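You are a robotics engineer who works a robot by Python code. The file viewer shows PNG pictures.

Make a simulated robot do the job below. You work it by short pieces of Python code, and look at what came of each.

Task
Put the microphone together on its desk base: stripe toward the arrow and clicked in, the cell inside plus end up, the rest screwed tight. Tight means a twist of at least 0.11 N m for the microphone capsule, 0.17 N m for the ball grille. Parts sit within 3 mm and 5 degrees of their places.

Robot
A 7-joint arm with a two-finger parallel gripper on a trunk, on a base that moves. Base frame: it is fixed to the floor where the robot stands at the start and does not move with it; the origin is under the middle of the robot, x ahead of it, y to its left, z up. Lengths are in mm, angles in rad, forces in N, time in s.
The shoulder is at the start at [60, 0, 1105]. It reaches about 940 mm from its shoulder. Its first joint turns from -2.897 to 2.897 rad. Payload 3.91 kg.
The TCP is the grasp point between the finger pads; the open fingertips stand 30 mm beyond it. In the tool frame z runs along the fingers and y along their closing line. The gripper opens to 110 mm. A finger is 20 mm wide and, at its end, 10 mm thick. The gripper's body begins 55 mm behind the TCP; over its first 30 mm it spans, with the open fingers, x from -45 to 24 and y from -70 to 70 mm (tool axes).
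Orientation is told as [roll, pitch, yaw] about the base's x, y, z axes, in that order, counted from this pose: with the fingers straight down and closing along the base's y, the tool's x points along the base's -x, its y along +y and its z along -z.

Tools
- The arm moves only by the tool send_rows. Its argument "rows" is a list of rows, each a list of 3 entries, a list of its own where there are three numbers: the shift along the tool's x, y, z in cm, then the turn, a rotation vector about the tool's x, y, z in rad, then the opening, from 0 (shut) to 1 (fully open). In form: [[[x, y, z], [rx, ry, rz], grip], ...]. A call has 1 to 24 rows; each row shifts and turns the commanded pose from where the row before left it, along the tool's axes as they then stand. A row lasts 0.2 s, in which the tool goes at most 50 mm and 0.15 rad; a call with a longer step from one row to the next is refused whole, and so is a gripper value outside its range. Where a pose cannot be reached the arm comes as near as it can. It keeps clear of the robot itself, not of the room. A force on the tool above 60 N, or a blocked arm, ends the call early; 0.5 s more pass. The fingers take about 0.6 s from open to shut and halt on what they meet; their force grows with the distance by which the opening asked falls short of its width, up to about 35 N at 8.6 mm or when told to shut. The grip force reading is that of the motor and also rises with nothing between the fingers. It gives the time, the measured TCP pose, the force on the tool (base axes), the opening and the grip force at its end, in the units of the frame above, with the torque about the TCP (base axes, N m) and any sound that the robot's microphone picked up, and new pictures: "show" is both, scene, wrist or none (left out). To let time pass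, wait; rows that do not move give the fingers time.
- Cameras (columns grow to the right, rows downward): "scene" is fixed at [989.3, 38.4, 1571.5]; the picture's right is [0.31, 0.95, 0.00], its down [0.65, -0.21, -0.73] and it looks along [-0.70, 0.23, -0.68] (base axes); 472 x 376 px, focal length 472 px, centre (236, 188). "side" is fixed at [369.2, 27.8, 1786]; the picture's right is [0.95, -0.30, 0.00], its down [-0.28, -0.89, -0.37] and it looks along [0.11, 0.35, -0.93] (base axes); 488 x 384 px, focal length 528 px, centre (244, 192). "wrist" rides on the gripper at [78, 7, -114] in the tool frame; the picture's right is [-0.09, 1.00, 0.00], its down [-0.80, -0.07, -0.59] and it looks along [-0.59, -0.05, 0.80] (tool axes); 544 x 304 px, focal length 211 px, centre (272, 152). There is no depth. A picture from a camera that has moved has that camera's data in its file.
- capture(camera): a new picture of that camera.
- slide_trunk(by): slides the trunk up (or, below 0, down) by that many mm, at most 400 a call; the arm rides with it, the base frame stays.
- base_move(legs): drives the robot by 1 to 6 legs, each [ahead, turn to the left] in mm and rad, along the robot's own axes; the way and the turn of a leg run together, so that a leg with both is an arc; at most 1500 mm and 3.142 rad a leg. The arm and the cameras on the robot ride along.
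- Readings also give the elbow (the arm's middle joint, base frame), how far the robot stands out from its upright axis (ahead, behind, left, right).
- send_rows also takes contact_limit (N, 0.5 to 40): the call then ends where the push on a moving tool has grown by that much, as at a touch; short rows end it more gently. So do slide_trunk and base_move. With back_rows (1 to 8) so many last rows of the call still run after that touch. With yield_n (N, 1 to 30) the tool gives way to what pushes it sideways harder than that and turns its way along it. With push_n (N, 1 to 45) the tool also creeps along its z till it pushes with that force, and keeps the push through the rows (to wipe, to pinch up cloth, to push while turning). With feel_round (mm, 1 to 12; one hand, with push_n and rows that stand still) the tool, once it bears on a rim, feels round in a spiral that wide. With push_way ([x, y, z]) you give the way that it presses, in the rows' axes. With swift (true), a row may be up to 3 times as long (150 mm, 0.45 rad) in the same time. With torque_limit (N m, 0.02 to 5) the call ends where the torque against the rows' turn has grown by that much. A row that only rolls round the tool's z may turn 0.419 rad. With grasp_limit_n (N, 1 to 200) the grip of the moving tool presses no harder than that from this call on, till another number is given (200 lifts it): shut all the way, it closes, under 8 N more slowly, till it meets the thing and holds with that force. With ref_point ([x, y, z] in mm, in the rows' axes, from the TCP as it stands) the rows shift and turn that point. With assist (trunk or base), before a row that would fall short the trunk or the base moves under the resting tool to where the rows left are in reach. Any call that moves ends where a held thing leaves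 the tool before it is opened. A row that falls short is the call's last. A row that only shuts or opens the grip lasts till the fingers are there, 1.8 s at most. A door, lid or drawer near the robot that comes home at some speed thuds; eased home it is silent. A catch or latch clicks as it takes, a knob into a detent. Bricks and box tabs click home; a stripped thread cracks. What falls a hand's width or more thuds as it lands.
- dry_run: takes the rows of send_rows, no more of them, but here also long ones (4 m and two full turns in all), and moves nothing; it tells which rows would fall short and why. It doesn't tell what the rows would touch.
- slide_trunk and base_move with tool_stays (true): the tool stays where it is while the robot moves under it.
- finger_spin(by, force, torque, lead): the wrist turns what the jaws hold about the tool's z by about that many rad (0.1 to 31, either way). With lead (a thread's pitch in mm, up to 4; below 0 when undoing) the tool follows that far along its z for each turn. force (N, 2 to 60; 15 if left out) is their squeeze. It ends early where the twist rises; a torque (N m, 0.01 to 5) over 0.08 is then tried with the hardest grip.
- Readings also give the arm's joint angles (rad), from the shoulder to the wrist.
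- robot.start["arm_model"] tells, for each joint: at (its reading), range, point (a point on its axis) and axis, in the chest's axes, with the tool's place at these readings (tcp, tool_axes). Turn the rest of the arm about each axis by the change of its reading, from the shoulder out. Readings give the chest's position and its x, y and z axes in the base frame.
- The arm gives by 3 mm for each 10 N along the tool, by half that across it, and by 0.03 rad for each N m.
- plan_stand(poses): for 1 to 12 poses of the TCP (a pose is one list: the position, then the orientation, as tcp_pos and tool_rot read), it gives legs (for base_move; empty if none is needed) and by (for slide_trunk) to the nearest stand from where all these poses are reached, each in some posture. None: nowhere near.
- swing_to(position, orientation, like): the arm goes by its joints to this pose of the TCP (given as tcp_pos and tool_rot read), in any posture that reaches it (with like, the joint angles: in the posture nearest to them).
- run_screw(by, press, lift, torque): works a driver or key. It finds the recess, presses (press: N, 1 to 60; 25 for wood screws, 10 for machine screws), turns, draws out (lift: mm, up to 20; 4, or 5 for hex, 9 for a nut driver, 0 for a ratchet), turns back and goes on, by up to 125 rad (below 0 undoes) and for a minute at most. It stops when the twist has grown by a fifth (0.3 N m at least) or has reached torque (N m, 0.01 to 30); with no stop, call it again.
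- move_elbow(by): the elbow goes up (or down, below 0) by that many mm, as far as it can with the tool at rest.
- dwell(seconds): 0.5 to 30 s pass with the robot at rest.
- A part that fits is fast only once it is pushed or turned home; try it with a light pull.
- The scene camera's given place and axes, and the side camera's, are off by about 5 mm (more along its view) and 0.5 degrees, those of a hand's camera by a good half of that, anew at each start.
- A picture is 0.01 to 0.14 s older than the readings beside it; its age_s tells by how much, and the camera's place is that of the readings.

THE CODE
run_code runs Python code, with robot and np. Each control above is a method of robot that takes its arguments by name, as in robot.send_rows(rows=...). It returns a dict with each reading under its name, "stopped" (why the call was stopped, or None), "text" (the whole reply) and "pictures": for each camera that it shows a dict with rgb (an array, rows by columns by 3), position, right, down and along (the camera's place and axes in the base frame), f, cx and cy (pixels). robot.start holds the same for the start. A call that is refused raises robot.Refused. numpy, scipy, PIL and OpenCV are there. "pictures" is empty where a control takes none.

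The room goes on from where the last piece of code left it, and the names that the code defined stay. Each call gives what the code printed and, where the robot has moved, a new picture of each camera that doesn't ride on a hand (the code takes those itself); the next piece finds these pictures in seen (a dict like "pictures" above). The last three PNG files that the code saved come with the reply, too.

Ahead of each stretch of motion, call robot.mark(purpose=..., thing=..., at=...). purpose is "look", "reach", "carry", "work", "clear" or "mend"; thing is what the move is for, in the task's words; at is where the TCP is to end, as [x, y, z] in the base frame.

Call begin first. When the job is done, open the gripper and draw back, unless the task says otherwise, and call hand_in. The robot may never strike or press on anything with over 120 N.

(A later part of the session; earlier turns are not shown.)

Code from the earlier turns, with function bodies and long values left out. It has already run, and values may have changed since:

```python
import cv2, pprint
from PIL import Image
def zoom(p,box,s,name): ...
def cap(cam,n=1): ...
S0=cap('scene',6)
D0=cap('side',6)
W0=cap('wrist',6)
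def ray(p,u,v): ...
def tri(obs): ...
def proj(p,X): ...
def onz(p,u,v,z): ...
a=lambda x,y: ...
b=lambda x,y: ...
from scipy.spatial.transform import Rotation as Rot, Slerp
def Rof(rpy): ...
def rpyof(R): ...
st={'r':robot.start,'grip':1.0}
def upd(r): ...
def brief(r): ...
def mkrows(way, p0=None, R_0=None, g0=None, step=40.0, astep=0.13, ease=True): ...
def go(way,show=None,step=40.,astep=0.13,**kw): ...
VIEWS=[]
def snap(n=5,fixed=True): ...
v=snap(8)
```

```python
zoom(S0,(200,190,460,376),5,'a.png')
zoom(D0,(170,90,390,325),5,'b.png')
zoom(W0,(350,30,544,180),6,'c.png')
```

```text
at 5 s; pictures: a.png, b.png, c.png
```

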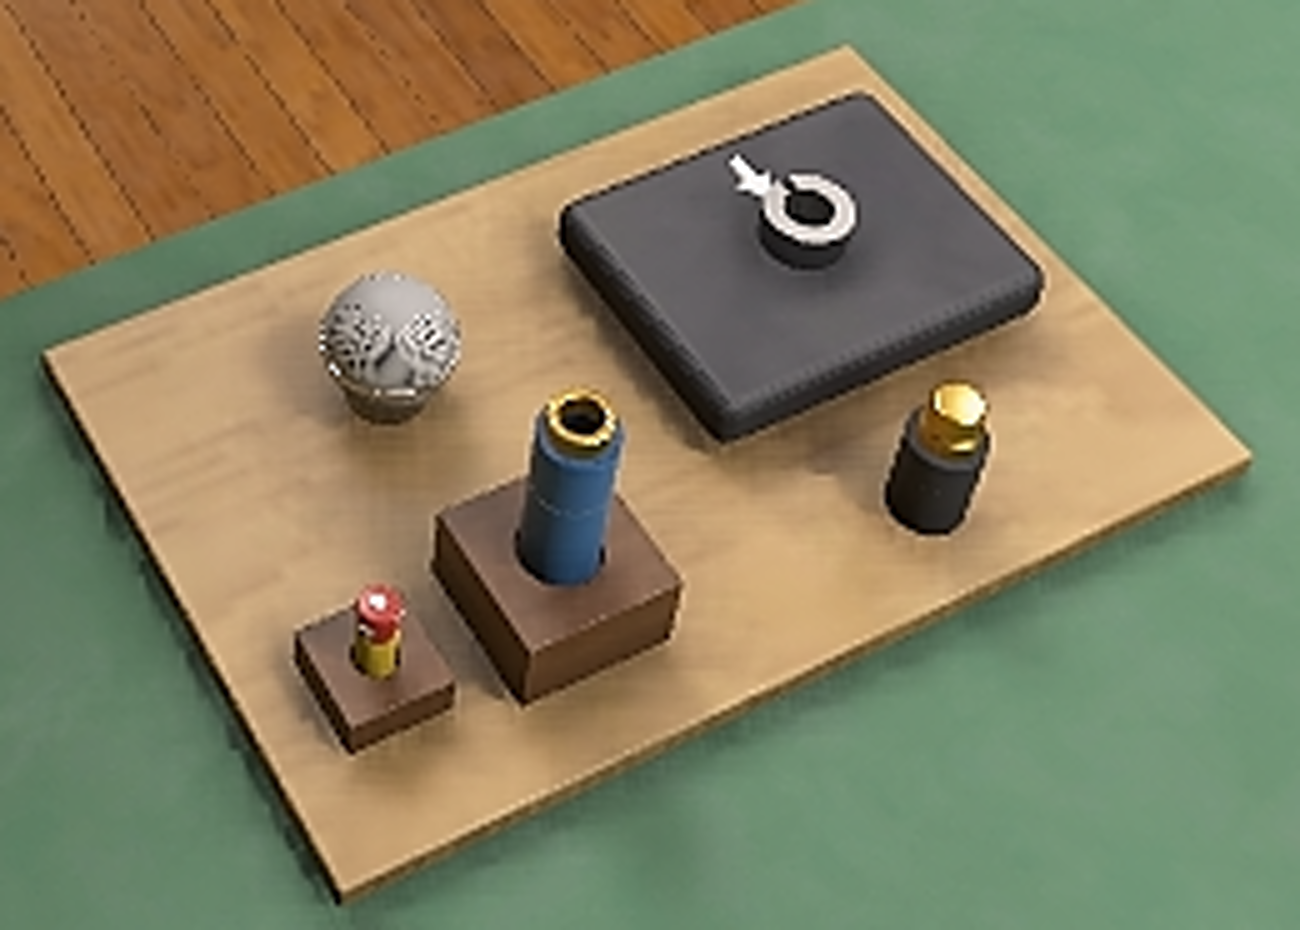

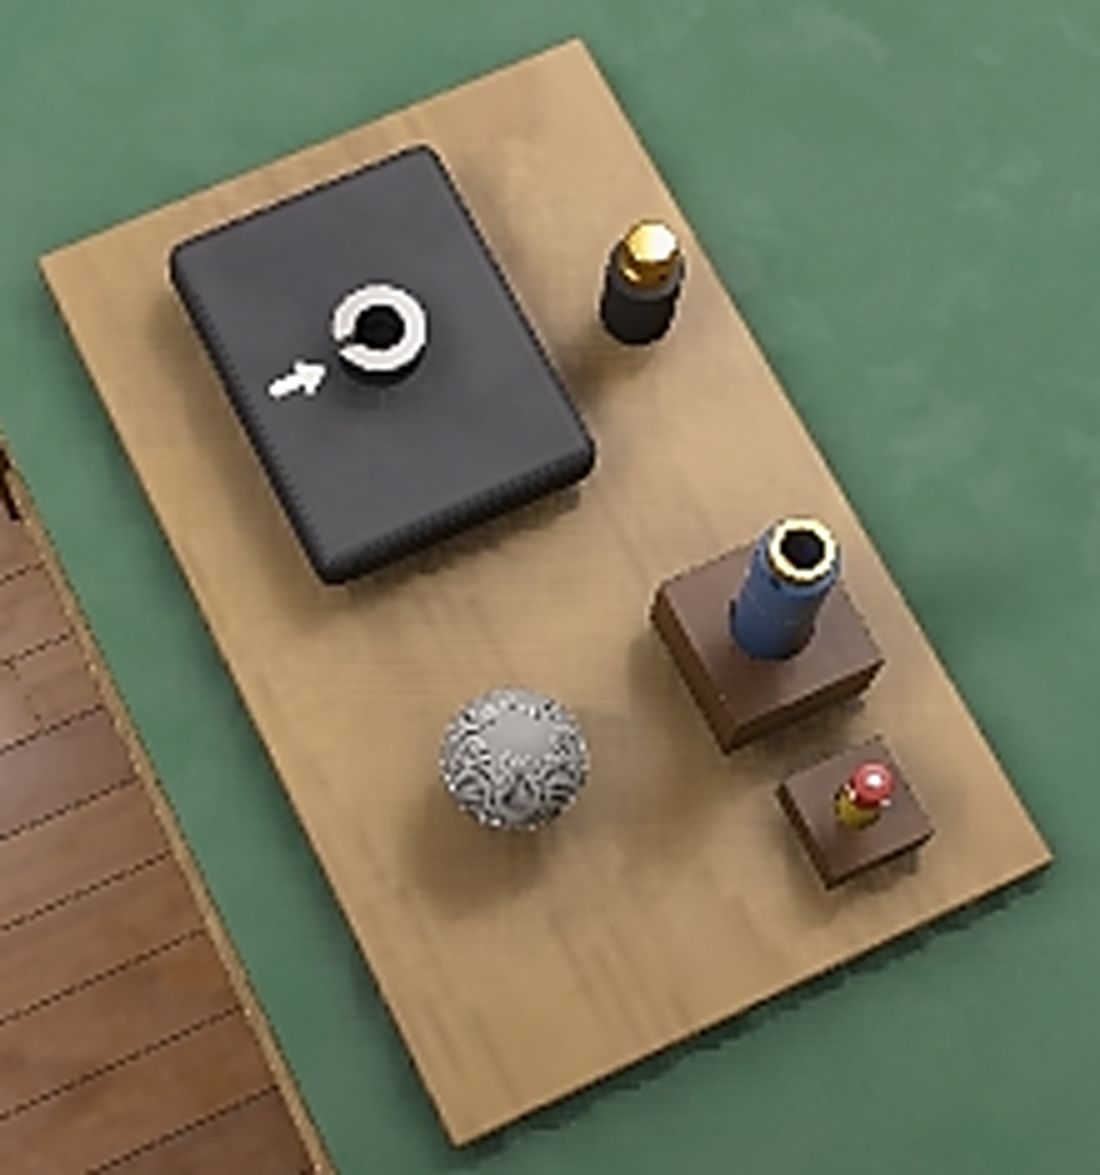

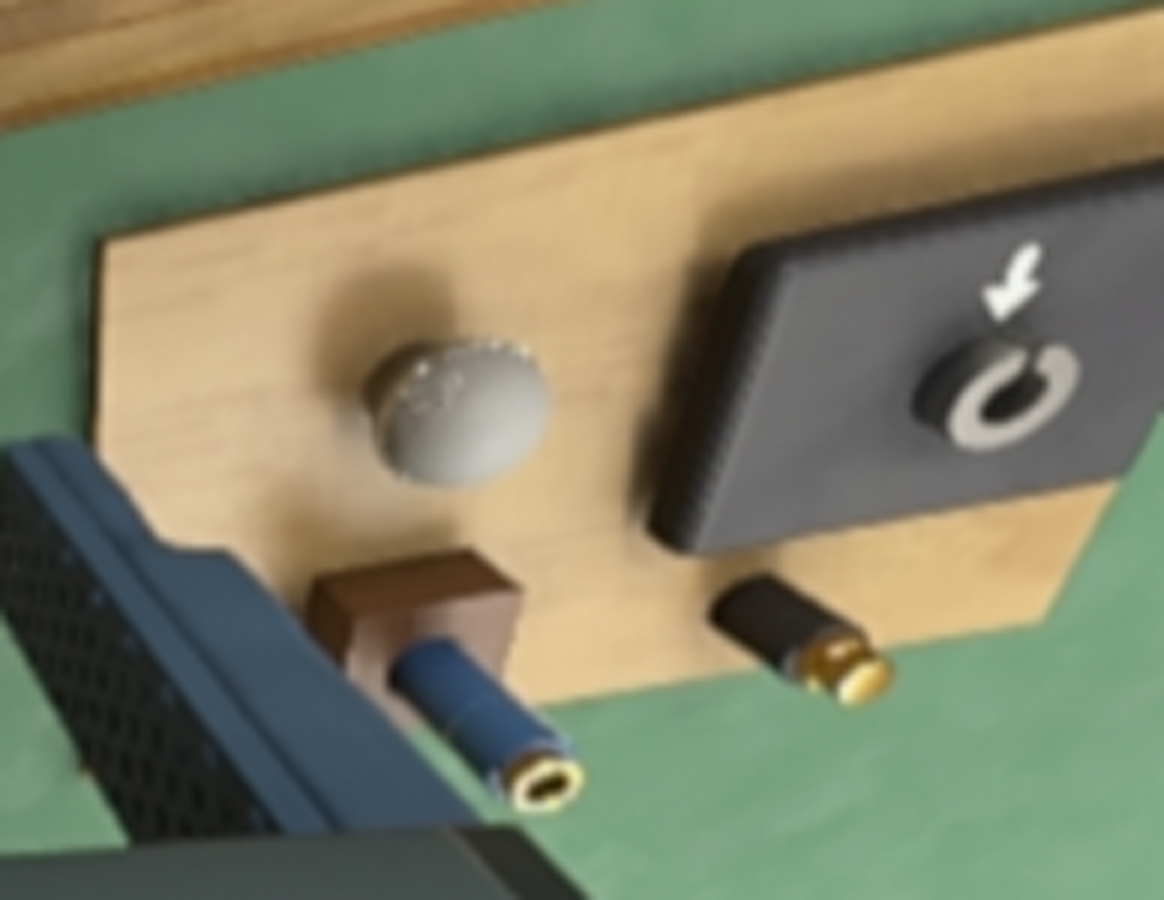

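```python
from scipy.optimize import least_squares
OBS=[]
def add(view,cam,org,s,d,sig=0.4):
    for k,(x,y) in d.items(): OBS.append((view,cam,k,org[0]+x/s,org[1]+y/s,sig))
add(1,'wrist',(210,10),7,dict(Bmm=(74,119),Bpm=(524,994),hmm=(709,610),hmp=(947,509),Hmp=(994,558),Hpm=(803,871),cmm=(497,736),cmp=(639,679),Cpp=(696,834),Cpm=(556,887),cell=(609,861),ball=(727,267)))
add(1,'wrist',(360,0),7,dict(Bpp=(1022,513),caps=(604,678),sock=(688,67)))
add(2,'wrist',(140,40),7,dict(Bmm=(152,757),Bpm=(1184,745),Hmp=(723,112),Hpp=(1104,110),Hpm=(1084,467),Hmm=(751,470),hmp=(742,71),hpp=(1083,66),Cmm=(829,698),Cpm=(1014,695),hand=(913,480),cell=(919,697),ball=(297,329)))
add(0,'wrist',(350,30),6,dict(Bmm=(104,241),Bpp=(1043,621),hmp=(470,548),Hmp=(523,590),hmm=(316,576),hand=(546,785),caps=(864,682),sock=(1014,397),ball=(463,413),atail=(1031,245),atip=(1000,322)),0.5)
add(0,'scene',(200,190),5,dict(Bmm=(42,354),Bpm=(343,892),Bpp=(1252,455),Bmp=(847,44),Hmm=(438,518),Hpm=(531,650),Hpp=(683,582),hpm=(524,706),Cmm=(295,633),Cpm=(352,727),Cpp=(455,686),cpm=(352,754),hand=(582,416),cell=(379,602),caps=(959,402),sock=(810,207),ball=(390,341),atail=(735,157)),0.5)
add(0,'side',(170,90),5,dict(Bmm=(456,1146),Bpm=(1053,857),Bpp=(578,38),Bmp=(39,260),Hpm=(884,661),Hmm=(733,722),Hmp=(661,589),hmm=(728,753),Cpm=(933,830),Cpp=(878,737),Cmp=(787,781),cmm=(829,890),hand=(803,549),cell=(874,781),caps=(654,241),sock=(379,327),ball=(514,759),atail=(270,391),atip=(326,371)),0.5)
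def camof(view,cam,cal,dv=None):
    p=VIEWS[view][cam] if isinstance(view,int) else view[cam]
    V=VIEWS[view] if isinstance(view,int) else view
    A=np.stack([p['right'],p['down'],p['along']],1); o=np.array(p['position'],float)
    u,_,vt=np.linalg.svd(A);A=u@vt
    c=cal[cam]
    if cam=='wrist':
        Rt=Rof(V['rot']); o=o+Rt@c[:3]; A=A@Rot.from_rotvec(c[3:6]).as_matrix()
        if dv is not None:
            dR=Rot.from_rotvec(dv[3:]).as_matrix(); o=V['tcp']+dR@(o-V['tcp'])+dv[:3]; A=dR@A
    else:
        o=o+c[:3]; A=A@Rot.from_rotvec(c[3:6]).as_matrix()
    q=dict(p); q.update(position=o,right=A[:,0],down=A[:,1],along=A[:,2],f=p['f']*(1+c[6])); return q
gn=['bx','by','byaw','ba','bb','bz','hx','hy','ha','hz','cx','cy','ca','cz']
g0=[530,360,0.12,120,195,862,600,290,30,895,608,221,20,880]
free={'hand':(600,290,971),'cell':(608,221,914),'caps':(604,434,925),'sock':(500,438,911),'ball':(496,271,894),'atail':(456,432,895),'atip':(476,434,895)}
def model(g,fr):
    G=dict(zip(gn,g)); c,s=np.cos(G['byaw']),np.sin(G['byaw']); M={}
    for nm,sx,sy in(('mm',-1,-1),('pm',1,-1),('pp',1,1),('mp',-1,1)):
        def f(x,y,a,b,z): return np.array([x+c*a*sx-s*b*sy,y+s*a*sx+c*b*sy,z])
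        M['B'+nm]=f(G['bx'],G['by'],G['ba'],G['bb'],G['bz'])
        M['H'+nm]=f(G['hx'],G['hy'],G['ha'],G['ha'],G['hz']);M['h'+nm]=f(G['hx'],G['hy'],G['ha'],G['ha'],G['bz'])
        M['C'+nm]=f(G['cx'],G['cy'],G['ca'],G['ca'],G['cz']);M['c'+nm]=f(G['cx'],G['cy'],G['ca'],G['ca'],G['bz'])
    for i,k in enumerate(free): M[k]=fr[3*i:3*i+3]
    return M
def BA(verbose=True,fs=0.002):
    nv=len(VIEWS); nf=3*len(free)
    def unpack(x):
        cal={'wrist':x[0:7],'scene':x[7:14],'side':x[14:21]}
        return cal,x[21:35],x[35:35+nf],x[35+nf:].reshape(nv,6)
    def res(x):
        cal,g,fr,dv=unpack(x); M=model(g,fr); out=[]; C={}
        for vw,cam,k,u,v,sg in OBS:
            if (vw,cam) not in C: C[vw,cam]=camof(vw,cam,cal,dv[vw])
            out+=list((proj(C[vw,cam],M[k])-(u,v))/sg)
        out+=list(cal['wrist']/np.array([2.5]*3+[.005]*3+[fs]))
        for c in('scene','side'): out+=list(cal[c]/np.array([6]*3+[.009]*3+[fs]))
        out+=list((dv/np.array([.4]*3+[.002]*3)).ravel())
        return np.array(out)
    x0=np.r_[np.zeros(21),g0,np.array(list(free.values()),float).ravel(),np.zeros(6*nv)]
    s=least_squares(res,x0,x_scale='jac',loss='soft_l1',f_scale=2)
    cal,g,fr,dv=unpack(s.x); sd=np.sqrt(np.diag(np.linalg.inv(s.jac.T@s.jac)))
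    if verbose:
        np.set_printoptions(suppress=True,precision=4,linewidth=160)
        print('cost',s.cost,len(OBS)); print(cal); print('sd wrist',sd[:7]); print({k:round(float(v),3) for k,v in zip(gn,g)})
        for i,k in enumerate(free): print(k,fr[3*i:3*i+3].round(1),sd[35+3*i:38+3*i].round(1))
        print(dv)
        for o,e in zip(OBS,s.fun[:2*len(OBS)].reshape(-1,2)):
            if np.abs(e).max()>2: print(o[:3],(e*o[5]).round(2))
    return cal,model(g,fr),dict(zip(gn,g)),dv
CAL,M,G,DV=BA()
```

```text
cost 28.256726951665897 76
{'wrist': array([-2.38  ,  0.3325,  0.9587,  0.001 , -0.0032,  0.0004,  0.0004]), 'scene': array([ 5.9095, -7.1414,  3.3943, -0.0001, -0.0104,  0.008 , -0.0004]), 'side': array([-2.1486,  1.7187,  2.1397,  0.0015,  0.0028,  0.0009, -0.0002])}
sd wrist [1.478  1.1018 2.3517 0.0031 0.0024 0.0029 0.0019]
{'bx': 530.525, 'by': 350.588, 'byaw': 0.135, 'ba': 119.281, 'bb': 188.422, 'bz': 863.771, 'hx': 599.956, 'hy': 284.621, 'ha': 29.357, 'hz': 897.631, 'cx': 609.381, 'cy': 215.468, 'ca': 19.226, 'cz': 880.334}
hand [599.9 285.2 969.5] [0.9 1.  2.9]
cell [608.7 215.7 911.3] [0.8 0.9 3.1]
caps [604.  429.7 921.2] [1.3 1.7 3.2]
sock [499.1 432.8 908.8] [1.3 1.8 3.3]
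ball [495.6 265.6 893. ] [1.1 1.  3.1]
atail [454.8 427.2 892.8] [1.5 1.9 3.4]
atip [477.2 426.6 897.2] [1.6 2.5 3.9]
[[ 0.1331  0.0192  0.0419  0.0002 -0.0009 -0.0009]
 [-0.1152  0.0543 -0.0399  0.0002  0.0015  0.0006]
 [-0.0314 -0.0538 -0.0259 -0.0003  0.0004 -0.    ]]
(0, 'wrist', 'Bmm') [0.61 1.01]
(0, 'side', 'Hmm') [1.05 0.89]
at 5 s; pictures: none, as the robot has not moved
```

```python
def overlay(p,box,s,curves,name,pts=()):
    x0,y0,x1,y1=box
    c=cv2.resize(np.ascontiguousarray(p['rgb'][y0:y1,x0:x1]),None,fx=s,fy=s,interpolation=cv2.INTER_CUBIC)
    for cv in curves:
        uv=(proj(p,np.array(cv))-(x0,y0))*s-0.5
        cv2.polylines(c,[np.round(uv*16).astype(np.int32)],False,(255,0,255),1,cv2.LINE_AA,4)
    for X in pts:
        uv=(proj(p,np.array(X))-(x0,y0))*s-0.5
        cv2.circle(c,tuple(np.round(uv).astype(int).tolist()),3,(255,0,0),-1)
    Image.fromarray(c).save(name)
def circ(c,r,n=60,R=np.eye(3)):
    t=np.linspace(0,2*np.pi,n);return np.array(c)+np.stack([r*np.cos(t),r*np.sin(t),0*t],1)@R.T
def tool2w(V,X): return V['tcp']+np.array(X,float)@Rof(V['rot']).T
def fingers(V,w=10,zt=30):
    o=V['open']/2
    return [tool2w(V,[(w,s*o,-30),(w,s*o,zt),(-w,s*o,zt),(-w,s*o,-30)]) for s in(1,-1)]+[tool2w(V,[(w,s*o,zt),(w,s*(o+10),zt),(w,s*(o+10),0)]) for s in(1,-1)]
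V=VIEWS[2];c=camof(2,'wrist',CAL)
h=M['hand']
overlay(c,(180,50,370,190),7,fingers(V)+[circ(h,11.5),circ(h,8),circ(h-(0,0,8),15),circ((h[0],h[1],G['hz']),15)],'a.png')
c=camof(2,'scene',CAL)
overlay(c,(280,220,380,320),11,fingers(V)+[circ(h,11.5),circ(h-(0,0,8),15),circ((h[0],h[1],G['hz']),15)],'b.png')
c=camof(1,'scene',CAL)
overlay(c,(195,140,305,220),11,fingers(VIEWS[1]),'c.png')
```

```text
at 5 s; pictures: a.png, b.png, c.png
```

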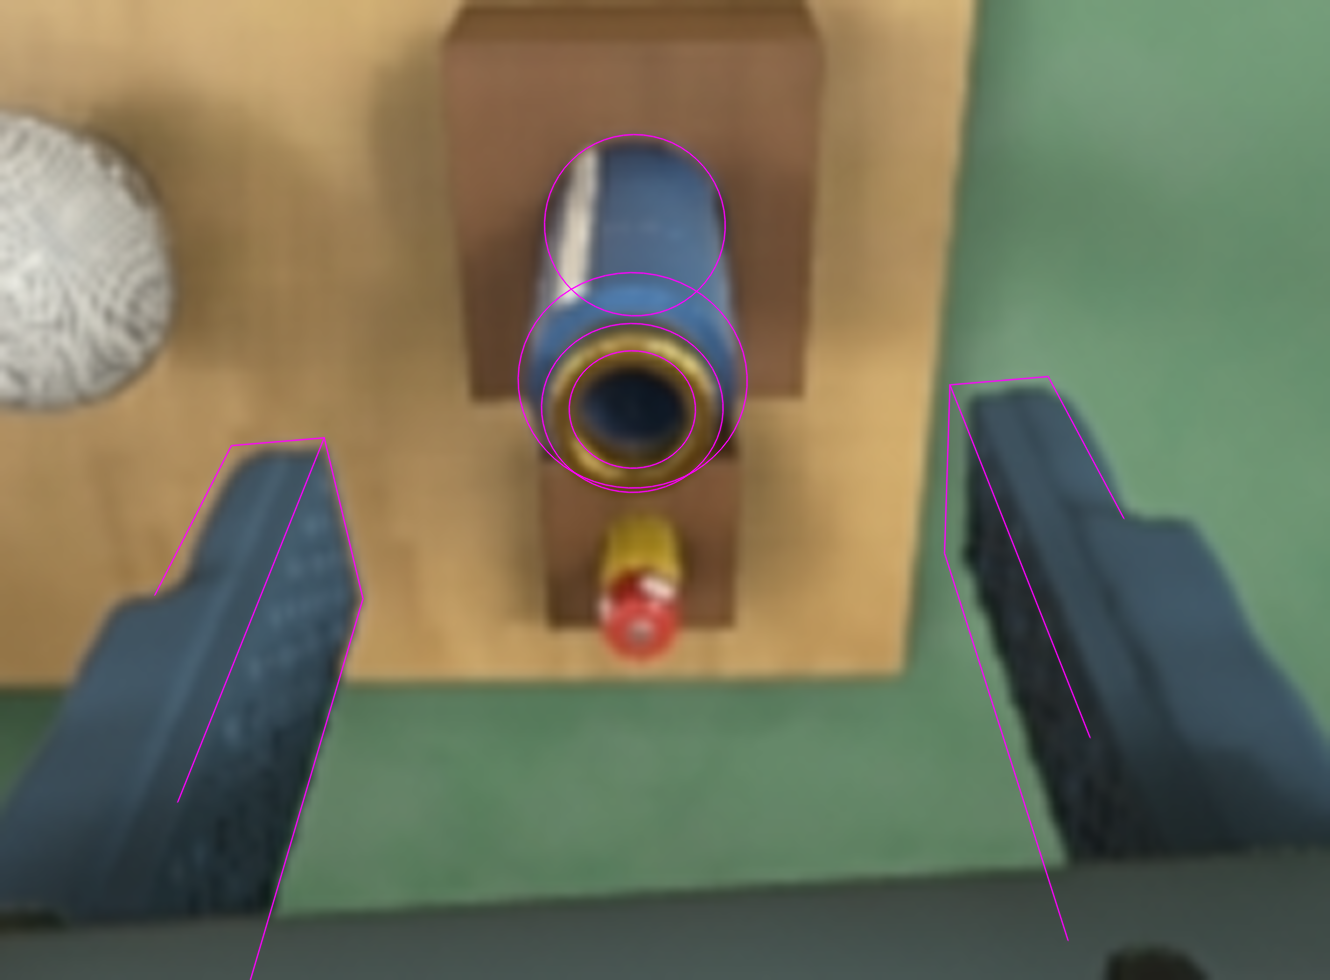

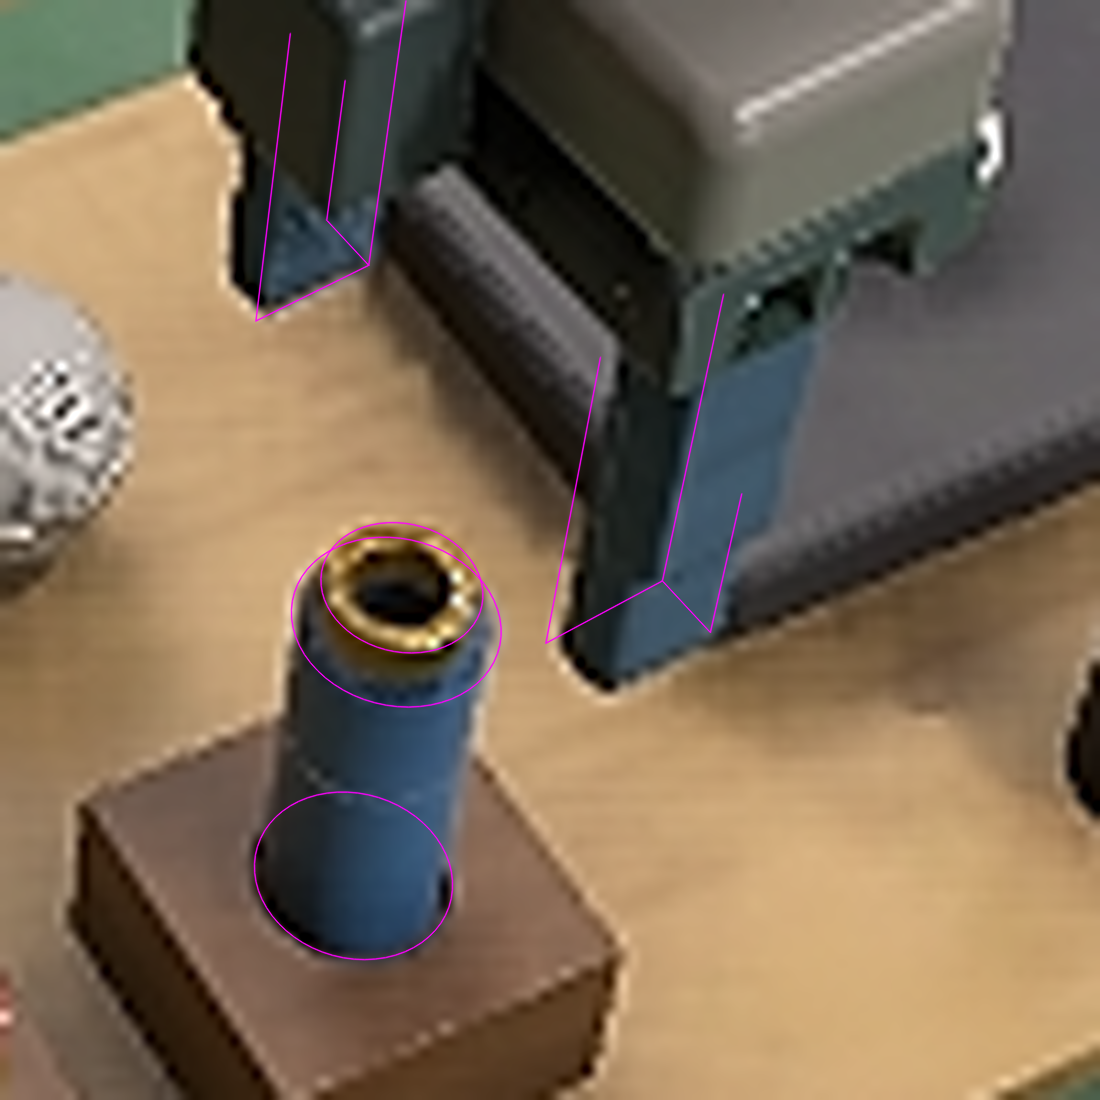

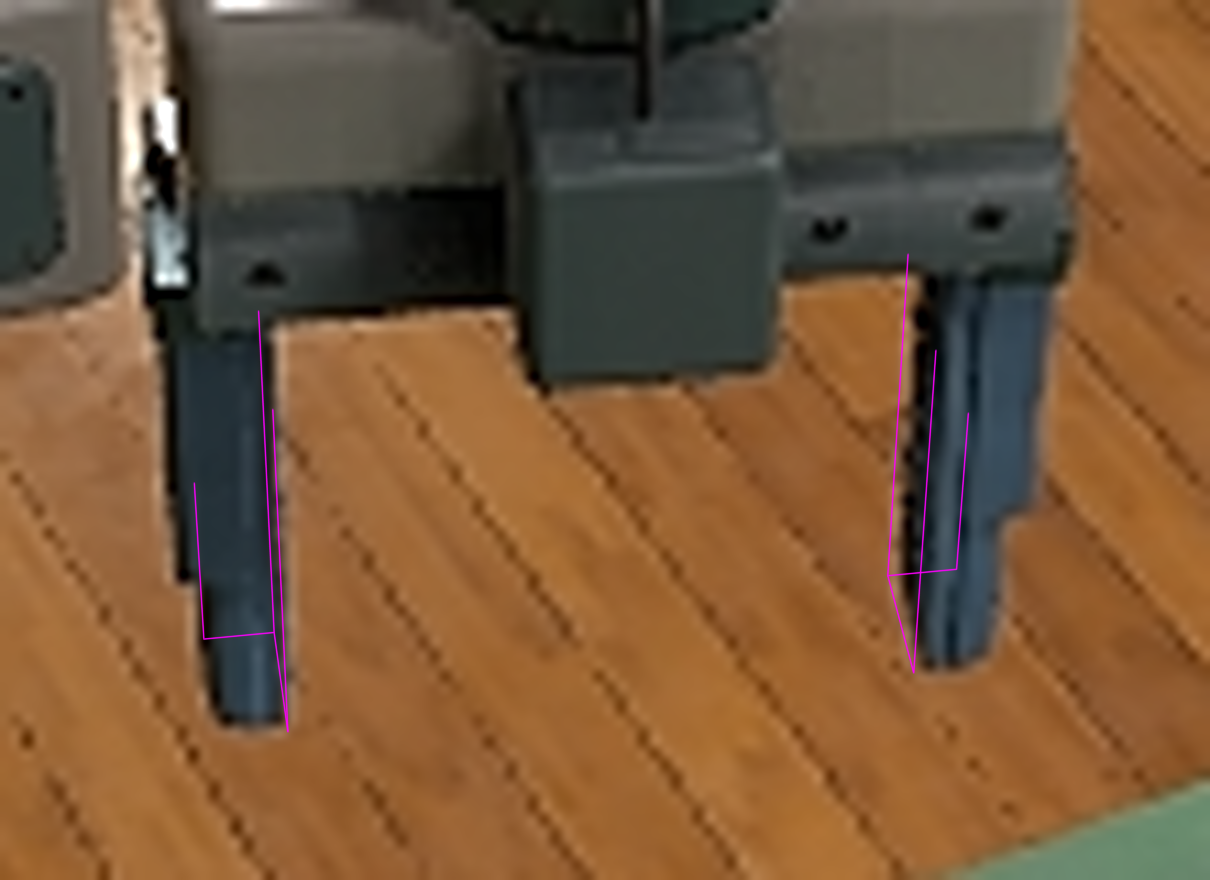

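```python
FOBS=[]
def addf(view,cam,org,s,d,sig=0.4):
    for k,(x,y) in d.items(): FOBS.append((view,cam,k,org[0]+x/s,org[1]+y/s,sig))
addf(2,'wrist',(180,50),7,{(1,-1):(322,449),(-1,-1):(359,598),(1,1):(969,398),(-1,1):(963,555)})
addf(1,'wrist',(210,10),7,{(1,-1):(10,737),(-1,-1):(55,885)})
addf(0,'wrist',(350,30),6,{(1,1):(6,448)},0.6)
addf(2,'scene',(280,220),11,{(-1,-1):(260,316),(1,-1):(366,262),(-1,1):(560,645)},0.7)
addf(1,'scene',(195,140),11,{(-1,-1):(287,724),(-1,1):(920,668)},0.7)
def BA(verbose=True,fs=0.002):
    nv=len(VIEWS); nf=3*len(free)
    def unpack(x):
        cal={'wrist':x[0:7],'scene':x[7:14],'side':x[14:21]}
        return cal,x[21:35],x[35:35+nf],x[35+nf:-3].reshape(nv,6),x[-3:]
    def res(x):
        cal,g,fr,dv,fg=unpack(x); M=model(g,fr); out=[]; C={}
        for vw,cam,k,u,v,sg in OBS:
            if (vw,cam) not in C: C[vw,cam]=camof(vw,cam,cal,dv[vw])
            out+=list((proj(C[vw,cam],M[k])-(u,v))/sg)
        for vw,cam,k,u,v,sg in FOBS:
            V=VIEWS[vw]; X=tool2w(V,(k[0]*(9.5+fg[0]),k[1]*(V['open']/2+0.5+fg[1]),29.5+fg[2]))
            if cam!='wrist': X=X+dv[vw][:3]
            out+=list((proj(camof(vw,cam,cal),X)-(u,v))/sg)
        out+=list(cal['wrist']/np.array([2.5]*3+[.005]*3+[fs]))
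        for c in('scene','side'): out+=list(cal[c]/np.array([6]*3+[.009]*3+[fs]))
        out+=list((dv/np.array([.4]*3+[.002]*3)).ravel())+list(fg/0.7)
        return np.array(out)
    x0=np.r_[np.zeros(21),g0,np.array(list(free.values()),float).ravel(),np.zeros(6*nv+3)]
    s=least_squares(res,x0,x_scale='jac',loss='soft_l1',f_scale=2)
    cal,g,fr,dv,fg=unpack(s.x); sd=np.sqrt(np.diag(np.linalg.inv(s.jac.T@s.jac)))
    if verbose:
        np.set_printoptions(suppress=True,precision=4,linewidth=160)
        print('cost',s.cost,len(OBS)); print(cal); print('sd wrist',sd[:7],'fg',fg); print({k:round(float(v),3) for k,v in zip(gn,g)})
        for i,k in enumerate(free): print(k,fr[3*i:3*i+3].round(1),sd[35+3*i:38+3*i].round(1))
        print(dv)
        for o,e in zip(OBS+FOBS,s.fun[:2*len(OBS+FOBS)].reshape(-1,2)):
            if np.abs(e).max()>2: print(o[:3],(e*o[5]).round(2))
    return cal,model(g,fr),dict(zip(gn,g)),dv
CAL,M,G,DV=BA()
def unwrap(p,c,r,z0,z1,a0,a1,R=np.eye(3),na=None,nz=None):
    A=np.radians(np.linspace(a0,a1,na or int((a1-a0)*4+1)));Z=np.linspace(z1,z0,nz or int(abs(z1-z0)*6+1))
    AA,ZZ=np.meshgrid(A,Z);X=np.stack([r*np.cos(AA),r*np.sin(AA),ZZ],-1)@R.T+np.array(c)
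    uv=(proj(p,X)-0.5).astype(np.float32)
    return cv2.remap(p['rgb'],uv[...,0],uv[...,1],cv2.INTER_CUBIC),np.degrees(A),Z
c=camof(2,'wrist',CAL,DV[2]);h=M['hand']
im,A,Z=unwrap(c,(h[0],h[1],0),13.7,890,970,20,190)
Image.fromarray(im).save('a.png')
for z in(905,915,925,935,945):
    row=im[np.argmin(abs(Z-z))][:,0].astype(float); m=(A>115)&(A<165); w=np.clip(row[m]-(row[m].max()+np.median(row))/2,0,None); print(z,(w*A[m]).sum()/w.sum(),(w>0).sum()/4)
```

```text
cost 33.50917036362918 76
{'wrist': array([-2.7217, -0.5847,  2.254 ,  0.0011, -0.0016, -0.0015,  0.0002]), 'scene': array([ 4.7947, -5.9062,  3.6464, -0.0019, -0.0123,  0.0069, -0.0003]), 'side': array([-1.9741,  1.5335,  0.7414,  0.0011,  0.0022, -0.001 , -0.0001])}
sd wrist [0.6725 0.3605 1.0794 0.0029 0.002  0.002  0.0019] fg [-0.2196  0.4339 -0.1012]
{'bx': 529.93, 'by': 350.005, 'byaw': 0.137, 'ba': 119.113, 'bb': 188.243, 'bz': 863.042, 'hx': 599.375, 'hy': 284.23, 'ha': 29.299, 'hz': 896.937, 'cx': 608.94, 'cy': 215.198, 'ca': 19.195, 'cz': 879.626}
hand [599.3 284.9 968.7] [0.5 0.5 1.1]
cell [608.3 215.5 910.6] [0.6 0.6 1.3]
caps [603.1 429.2 920.4] [0.8 1.  1.5]
sock [498.4 432.  908. ] [0.8 1.2 1.6]
ball [495.2 265.  892.3] [0.6 0.6 1.3]
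atail [454.1 426.4 892. ] [0.9 1.4 1.8]
atip [476.5 425.8 896.3] [1.1 2.1 2.7]
[[ 0.166   0.0326  0.0551  0.0002 -0.0012 -0.0011]
 [-0.1987  0.0947 -0.0585  0.0008  0.0021  0.0007]
 [ 0.0192 -0.1109 -0.0154 -0.0006  0.0005 -0.0001]]
(0, 'wrist', 'Bmm') [0.65 1.07]
(0, 'side', 'Hmm') [1.06 0.88]
905 131.89179322429908 20.5
915 133.4225749150448 25.5
925 134.97992636746142 20.75
935 133.9826536822885 22.25
945 134.5891358408455 20.75
at 5 s; pictures: a.png
```

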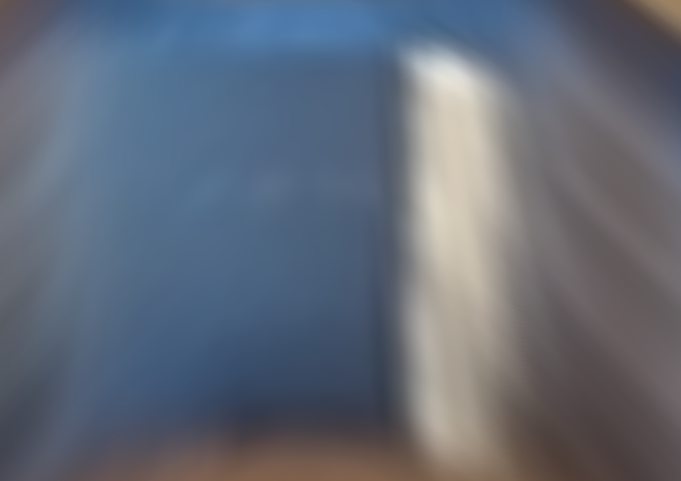

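```python
r=go([((599.3,284.8,1000),(0,0,-0.95),0.5),((599.3,284.8,975),(0,0,-0.803),0.42,15)])
v=snap(8)
c=camof(3,'wrist',CAL);h=M['hand']
overlay(c,(190,50,360,190),7,fingers(v)+[circ(h,10.8),circ(h-(0,0,8),13.5),circ((h[0],h[1],G['hz']),14.5)],'a.png')
zoom(v['wrist'],(0,0,544,304),2.5,'b.png')
```

```text
{'time_s': 6.3, 'tcp_pos': [598.9, 284.1, 974.9], 'tool_rot': [-0.002, -0.001, -0.804], 'force': [0.2, -0.2, 0.0], 'moment': [-0.01, 0.02, 0.03], 'opening': 46.7, 'grip_force': 0.2, 'stopped': None}
    joint angles: [-0.478, 0.796, 0.012, 1.363, -0.012, 0.984, 1.295]
    joints allow a turn about the tool's z of: [2.269, -4.887]
view 3
at 6 s; pictures: scene, side, a.png, b.png
```

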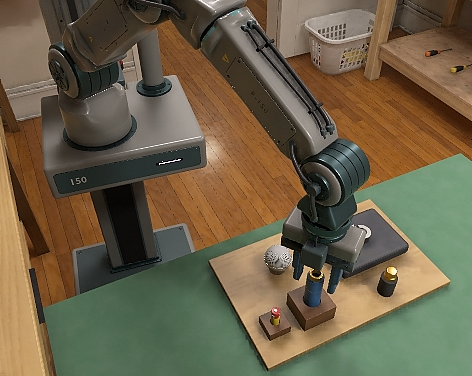

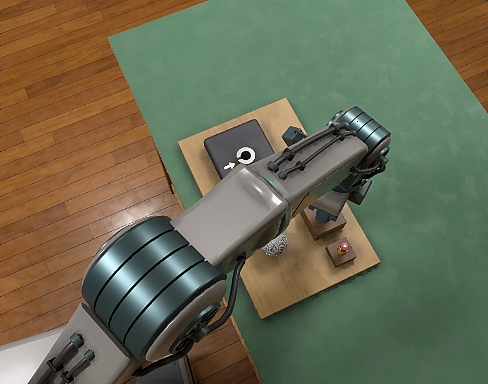

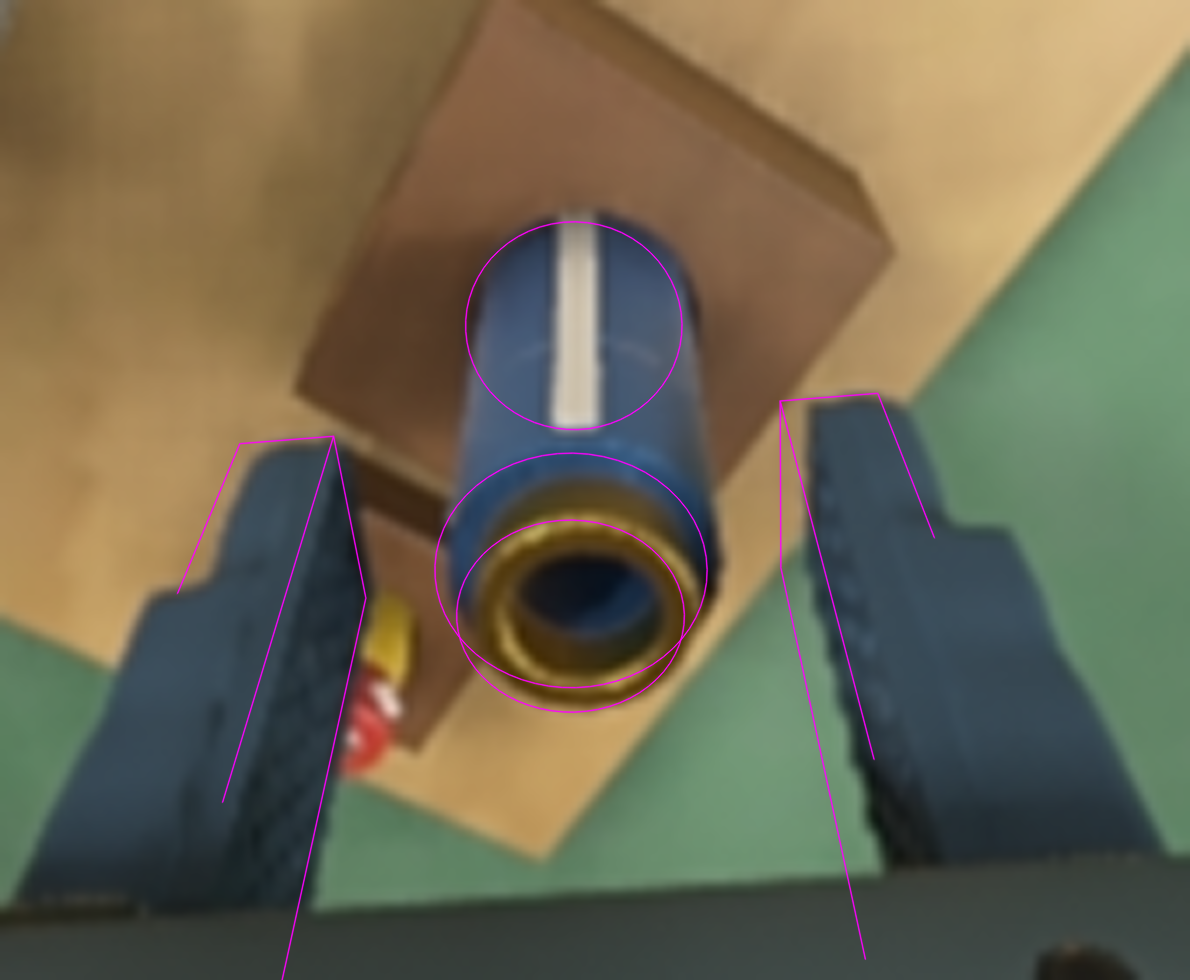

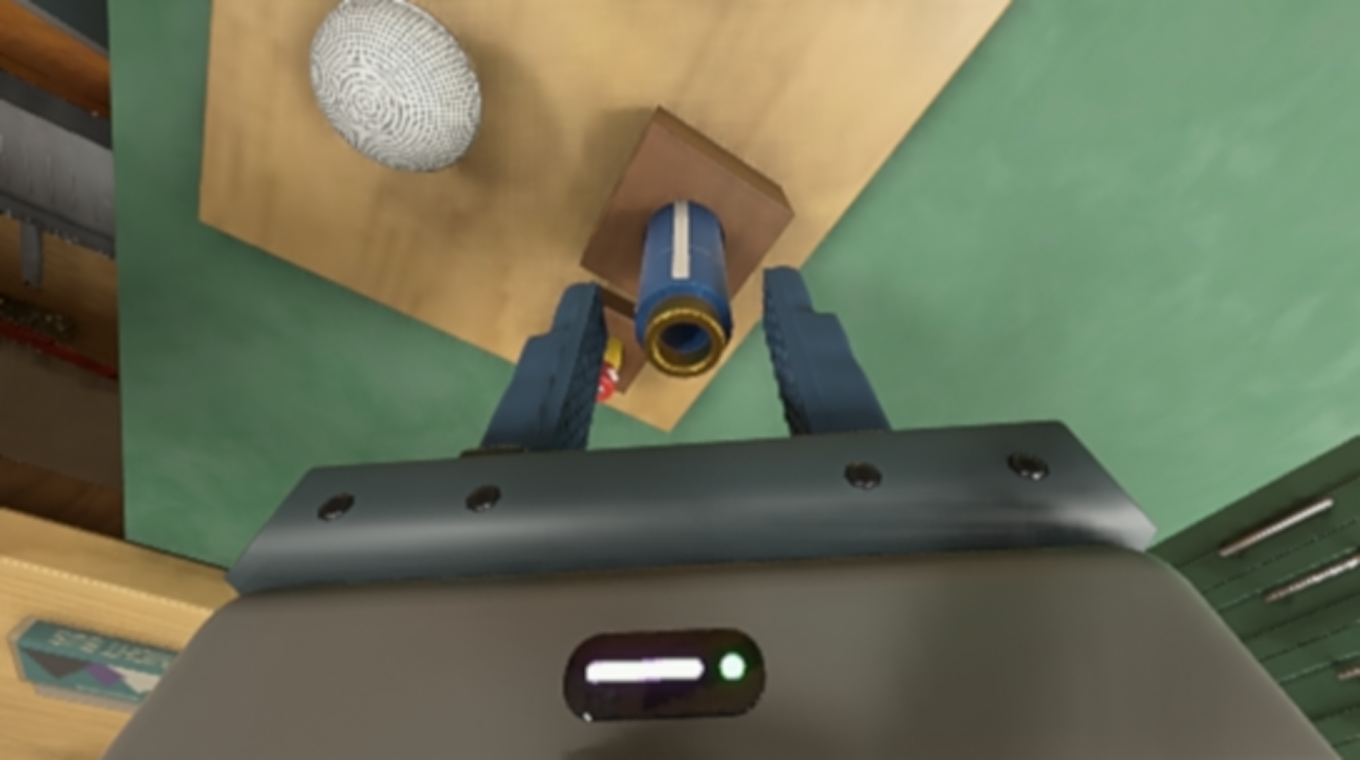

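```python
for V in VIEWS:
    p=V['wrist'];Rt=Rof(V['rot'])
    print((Rt.T@(p['position']-V['tcp'])).round(2),(Rt.T@p['right']).round(4),(Rt.T@p['along']).round(4))
for i in range(3):
    w=robot.capture(camera='wrist'); print(w['text'],w['taken'],w['pictures']['wrist']['position'],w['pictures']['wrist']['along'])
```

```text
[  78.91    6.19 -113.51] [-0.0875  0.9962 -0.0019] [-0.5917 -0.0504  0.8047]
[  77.81    6.17 -113.57] [-0.0927  0.9956 -0.0004] [-0.5914 -0.0547  0.8045]
[  77.68    7.27 -113.48] [-0.0901  0.996   0.0007] [-0.5908 -0.054   0.8049]
[  78.48    8.56 -114.2 ] [-0.0863  0.9963  0.0001] [-0.5909 -0.0512  0.8051]
taken  [ 550.7  346.8 1089. ] [ 0.3725 -0.4628 -0.8044]
taken  [ 550.7  346.8 1089. ] [ 0.3725 -0.4628 -0.8044]
taken  [ 550.7  346.8 1089. ] [ 0.3725 -0.4628 -0.8044]
at 6 s; pictures: none, as the robot has not moved
```

```python
add(3,'wrist',(190,50),7,dict(Hpp=(896,250),hpp=(859,173),Hmm=(293,390),Bpm=(543,863),hand=(589,611),Cpm=(418,755)))
add(3,'wrist',(0,0),2.5,dict(Bmm=(199,219),hmp=(660,105)),0.6)
addf(3,'wrist',(190,50),7,{(1,-1):(338,438),(-1,-1):(368,596),(1,1):(808,404),(-1,1):(805,560)})
OBS[:]=[o if not(o[2]=='ball' and o[1]=='wrist') else o[:5]+(1.5,) for o in OBS]
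def ortho(A):
    u,_,vt=np.linalg.svd(A);return u@vt
def Aof(p): return ortho(np.stack([p['right'],p['down'],p['along']],1))
NA=ortho(np.mean([Rof(V['rot']).T@Aof(V['wrist']) for V in VIEWS],0)); NP=np.array([78.2,7.0,-113.7])
def toolpose(V,dv=None):
    R=Aof(V['wrist'])@NA.T; t=V['wrist']['position']-R@NP
    if dv is not None: R=Rot.from_rotvec(dv[3:]).as_matrix()@R; t=t+dv[:3]
    return t,R
def mk(p,o,A,fs):
    q=dict(p); q.update(position=o,right=A[:,0],down=A[:,1],along=A[:,2],f=p['f']*(1+fs)); return q
def camtool(V,cal):
    c=cal['wrist']; return mk(V['wrist'],NP+c[:3],NA@Rot.from_rotvec(c[3:6]).as_matrix(),c[6])
def camof(view,cam,cal,dv=None):
    V=VIEWS[view] if isinstance(view,int) else view; p=V[cam]; c=cal[cam]
    if cam=='wrist':
        t,R=toolpose(V,dv); return mk(p,t+R@(NP+c[:3]),R@NA@Rot.from_rotvec(c[3:6]).as_matrix(),c[6])
    return mk(p,p['position']+c[:3],Aof(p)@Rot.from_rotvec(c[3:6]).as_matrix(),c[6])
def BA(verbose=True,fs=0.002,sc=(.5,.002),stt=(.5,.002)):
    nv=len(VIEWS); nf=3*len(free)
    def unpack(x):
        cal={'wrist':x[0:7],'scene':x[7:14],'side':x[14:21]}
        return cal,x[21:35],x[35:35+nf],x[35+nf:-3].reshape(nv,6),x[-3:]
    def res(x):
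        cal,g,fr,dv,fg=unpack(x); M=model(g,fr); out=[]; C={}
        for vw,cam,k,u,v,sg in OBS:
            if (vw,cam) not in C: C[vw,cam]=camof(vw,cam,cal,dv[vw])
            out+=list((proj(C[vw,cam],M[k])-(u,v))/sg)
        TP=[toolpose(V,dv[i]) for i,V in enumerate(VIEWS)]
        for vw,cam,k,u,v,sg in FOBS:
            V=VIEWS[vw]; t,R=TP[vw]; X=t+R@np.array((k[0]*(9.5+fg[0]),k[1]*(V['open']/2+0.5+fg[1]),29.5+fg[2]))
            if (vw,cam) not in C: C[vw,cam]=camof(vw,cam,cal,dv[vw])
            out+=list((proj(C[vw,cam],X)-(u,v))/sg)
        out+=list(cal['wrist']/np.array([2.5]*3+[.005]*3+[fs]))
        for c in('scene','side'): out+=list(cal[c]/np.array([6]*3+[.009]*3+[fs]))
        out+=list((dv/np.array([sc[0]]*3+[sc[1]]*3)).ravel())+list(fg/0.7)
        for V,(t,R) in zip(VIEWS,TP):
            out+=list((t-V['tcp'])/stt[0])+list(Rot.from_matrix(R@Rof(V['rot']).T).as_rotvec()/stt[1])
        return np.array(out)
    x0=np.r_[np.zeros(21),g0,np.array(list(free.values()),float).ravel(),np.zeros(6*nv+3)]
    s=least_squares(res,x0,x_scale='jac',loss='soft_l1',f_scale=2)
    cal,g,fr,dv,fg=unpack(s.x); sd=np.sqrt(np.diag(np.linalg.inv(s.jac.T@s.jac)))
    print('cost',s.cost,len(OBS))
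    if verbose:
        np.set_printoptions(suppress=True,precision=4,linewidth=160)
        print(cal); print('sd wrist',sd[:7],'fg',fg); print({k:round(float(v),3) for k,v in zip(gn,g)})
        for i,k in enumerate(free): print(k,fr[3*i:3*i+3].round(1),sd[35+3*i:38+3*i].round(1))
        for i,V in enumerate(VIEWS):
            t,R=toolpose(V,dv[i]); print(i,'vs cam',dv[i],'vs tcp',(t-V['tcp']).round(2),(rpyof(R)-V['rot']).round(4))
        for o,e in zip(OBS+FOBS,s.fun[:2*len(OBS+FOBS)].reshape(-1,2)):
            if np.abs(e).max()>2: print(o[:3],(e*o[5]).round(2))
    return cal,model(g,fr),dict(zip(gn,g)),dv
BA(False,sc=(.02,.0001),stt=(50,.2));BA(False,stt=(.02,.0001),sc=(50,.2))
CAL,M,G,DV=BA()
t,R=toolpose(VIEWS[3],DV[3]); print('handle in tool',R.T@(M['hand']-t))
c=camof(3,'wrist',CAL,DV[3]);h=M['hand']
def fingersT(t,R,o,w=9.5,zt=29.5):
    o=o/2+.7
    return [t+np.array(X)@R.T for X in [[(w,s*o,-30),(w,s*o,zt),(-w,s*o,zt),(-w,s*o,-30)] for s in(1,-1)]]
overlay(c,(190,50,360,190),7,fingersT(t,R,46.7)+[circ(h,10.8),circ(h,7.7),circ(h-(0,0,9),13.5),circ((h[0],h[1],G['hz']),14.5)],'a.png')
im,A,Z=unwrap(c,(h[0],h[1],0),13.7,890,970,50,220)
Image.fromarray(im).save('b.png')
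for z in(905,915,925,935,945):
    row=im[np.argmin(abs(Z-z))][:,0].astype(float); m=(A>105)&(A<165); w=np.clip(row[m]-(row[m].max()+np.median(row))/2,0,None); print(z,(w*A[m]).sum()/w.sum(),(w>0).sum()/4)
```

```text
cost 85.41382089126564 84
cost 52.78884349152799 84
cost 47.739351649948986 84
{'wrist': array([-2.5865, -0.5619,  1.058 ,  0.0028, -0.0021, -0.0031, -0.0001]), 'scene': array([ 5.791 , -7.6981,  4.3687, -0.0014, -0.0108,  0.0046, -0.0005]), 'side': array([-1.9368,  0.4997,  3.3475,  0.0014,  0.0009, -0.002 , -0.0004])}
sd wrist [0.6123 0.2912 1.0233 0.0024 0.0016 0.0018 0.0019] fg [-0.1159  0.6139  0.0335]
{'bx': 529.47, 'by': 351.049, 'byaw': 0.138, 'ba': 119.562, 'bb': 189.064, 'bz': 862.13, 'hx': 599.295, 'hy': 285.071, 'ha': 29.503, 'hz': 896.203, 'cx': 609.071, 'cy': 215.616, 'ca': 19.288, 'cz': 879.148}
hand [599.3 285.4 968.8] [0.4 0.4 1. ]
cell [608.4 215.9 910.1] [0.5 0.5 1.2]
caps [602.8 430.6 919.8] [0.8 0.9 1.4]
sock [497.7 433.3 907.4] [0.7 1.1 1.5]
ball [495.2 265.4 891.3] [0.8 0.8 1.7]
atail [453.3 427.6 891.4] [0.8 1.3 1.7]
atip [475.8 427.  895.9] [1.  2.1 2.6]
0 vs cam [ 0.5001  0.3071  0.2147  0.0002 -0.0008 -0.0014] vs tcp [-0.15 -0.2   0.05] [ 0.0018 -0.0012  0.0003]
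1 vs cam [-0.3073  0.6995 -0.0656  0.0003  0.0014  0.0013] vs tcp [-0.11 -0.47 -0.16] [ 0.      0.0009 -0.0023]
2 vs cam [ 0.0356  0.4703  0.0302  0.0005 -0.0007  0.0003] vs tcp [ 0.21  0.02 -0.21] [-0.0003  0.0007 -0.0006]
3 vs cam [-0.6327 -1.2975 -0.1833 -0.001   0.0003 -0.0005] vs tcp [0.4  0.14 0.27] [-0.0013  0.      0.0023]
(0, 'wrist', 'Bmm') [0.36 1.01]
(0, 'scene', 'Cpp') [ 0.   -1.01]
handle in tool [0.8132 0.8625 6.4018]
905 134.70917294550551 18.75
915 134.41915703411334 19.0
925 134.39782484258728 18.25
935 134.36163663663663 17.75
945 134.19049553208774 18.75
at 6 s; pictures: a.png, b.png
```

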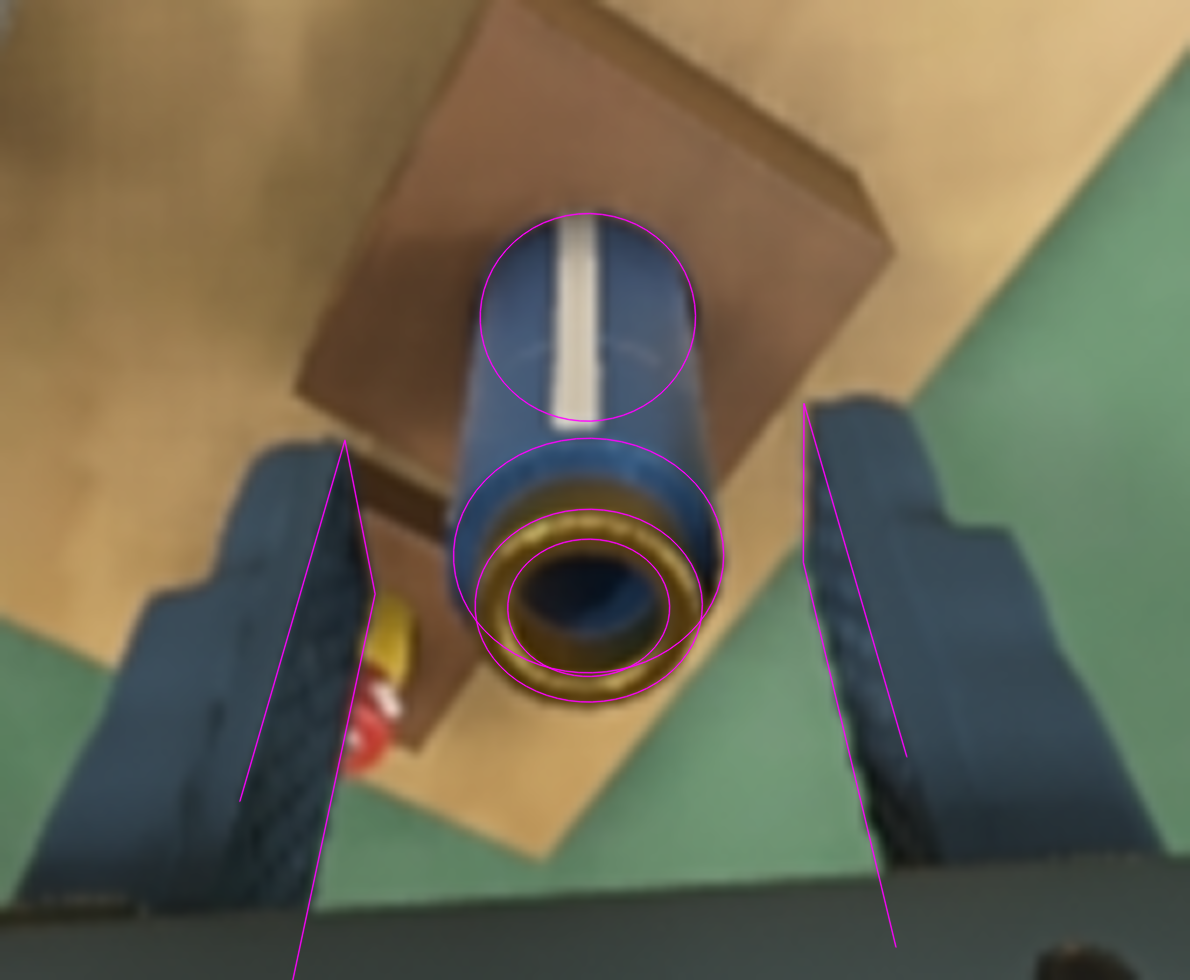

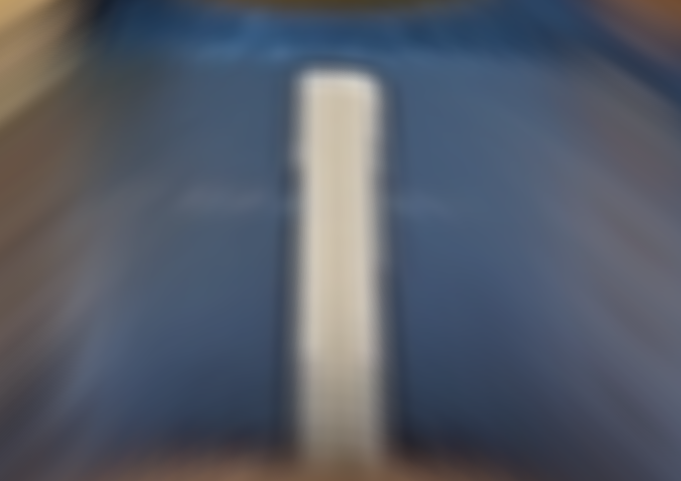

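```python
def rel(rows,**kw):
    r=upd(robot.send_rows(rows=rows,**kw)); st['grip']=rows[-1][2]; brief(r); return r
Z3=[0,0,0]
r=rel([[[0.06,0.08,1.5],[0,0,-0.004],0.38],[[0,0,1.2],Z3,0.34],[Z3,Z3,0.0],[Z3,Z3,0.0],[Z3,Z3,0.0]])
v=snap(8)
zoom(v['wrist'],(190,50,360,190),7,'a.png')
```

```text
{'time_s': 8.0, 'tcp_pos': [598.6, 283.9, 948.7], 'tool_rot': [-0.002, -0.001, -0.798], 'force': [0.0, 0.6, 0.4], 'moment': [0.02, -0.05, -0.02], 'opening': 27.8, 'grip_force': 35.2, 'stopped': None}
    mean force: [0.63, 0.63, 0.73]
    joint angles: [-0.48, 0.831, 0.01, 1.382, -0.012, 0.93, 1.292]
    joints allow a turn about the tool's z of: [2.269, -4.887]
view 4
at 8 s; pictures: scene, side, a.png
```

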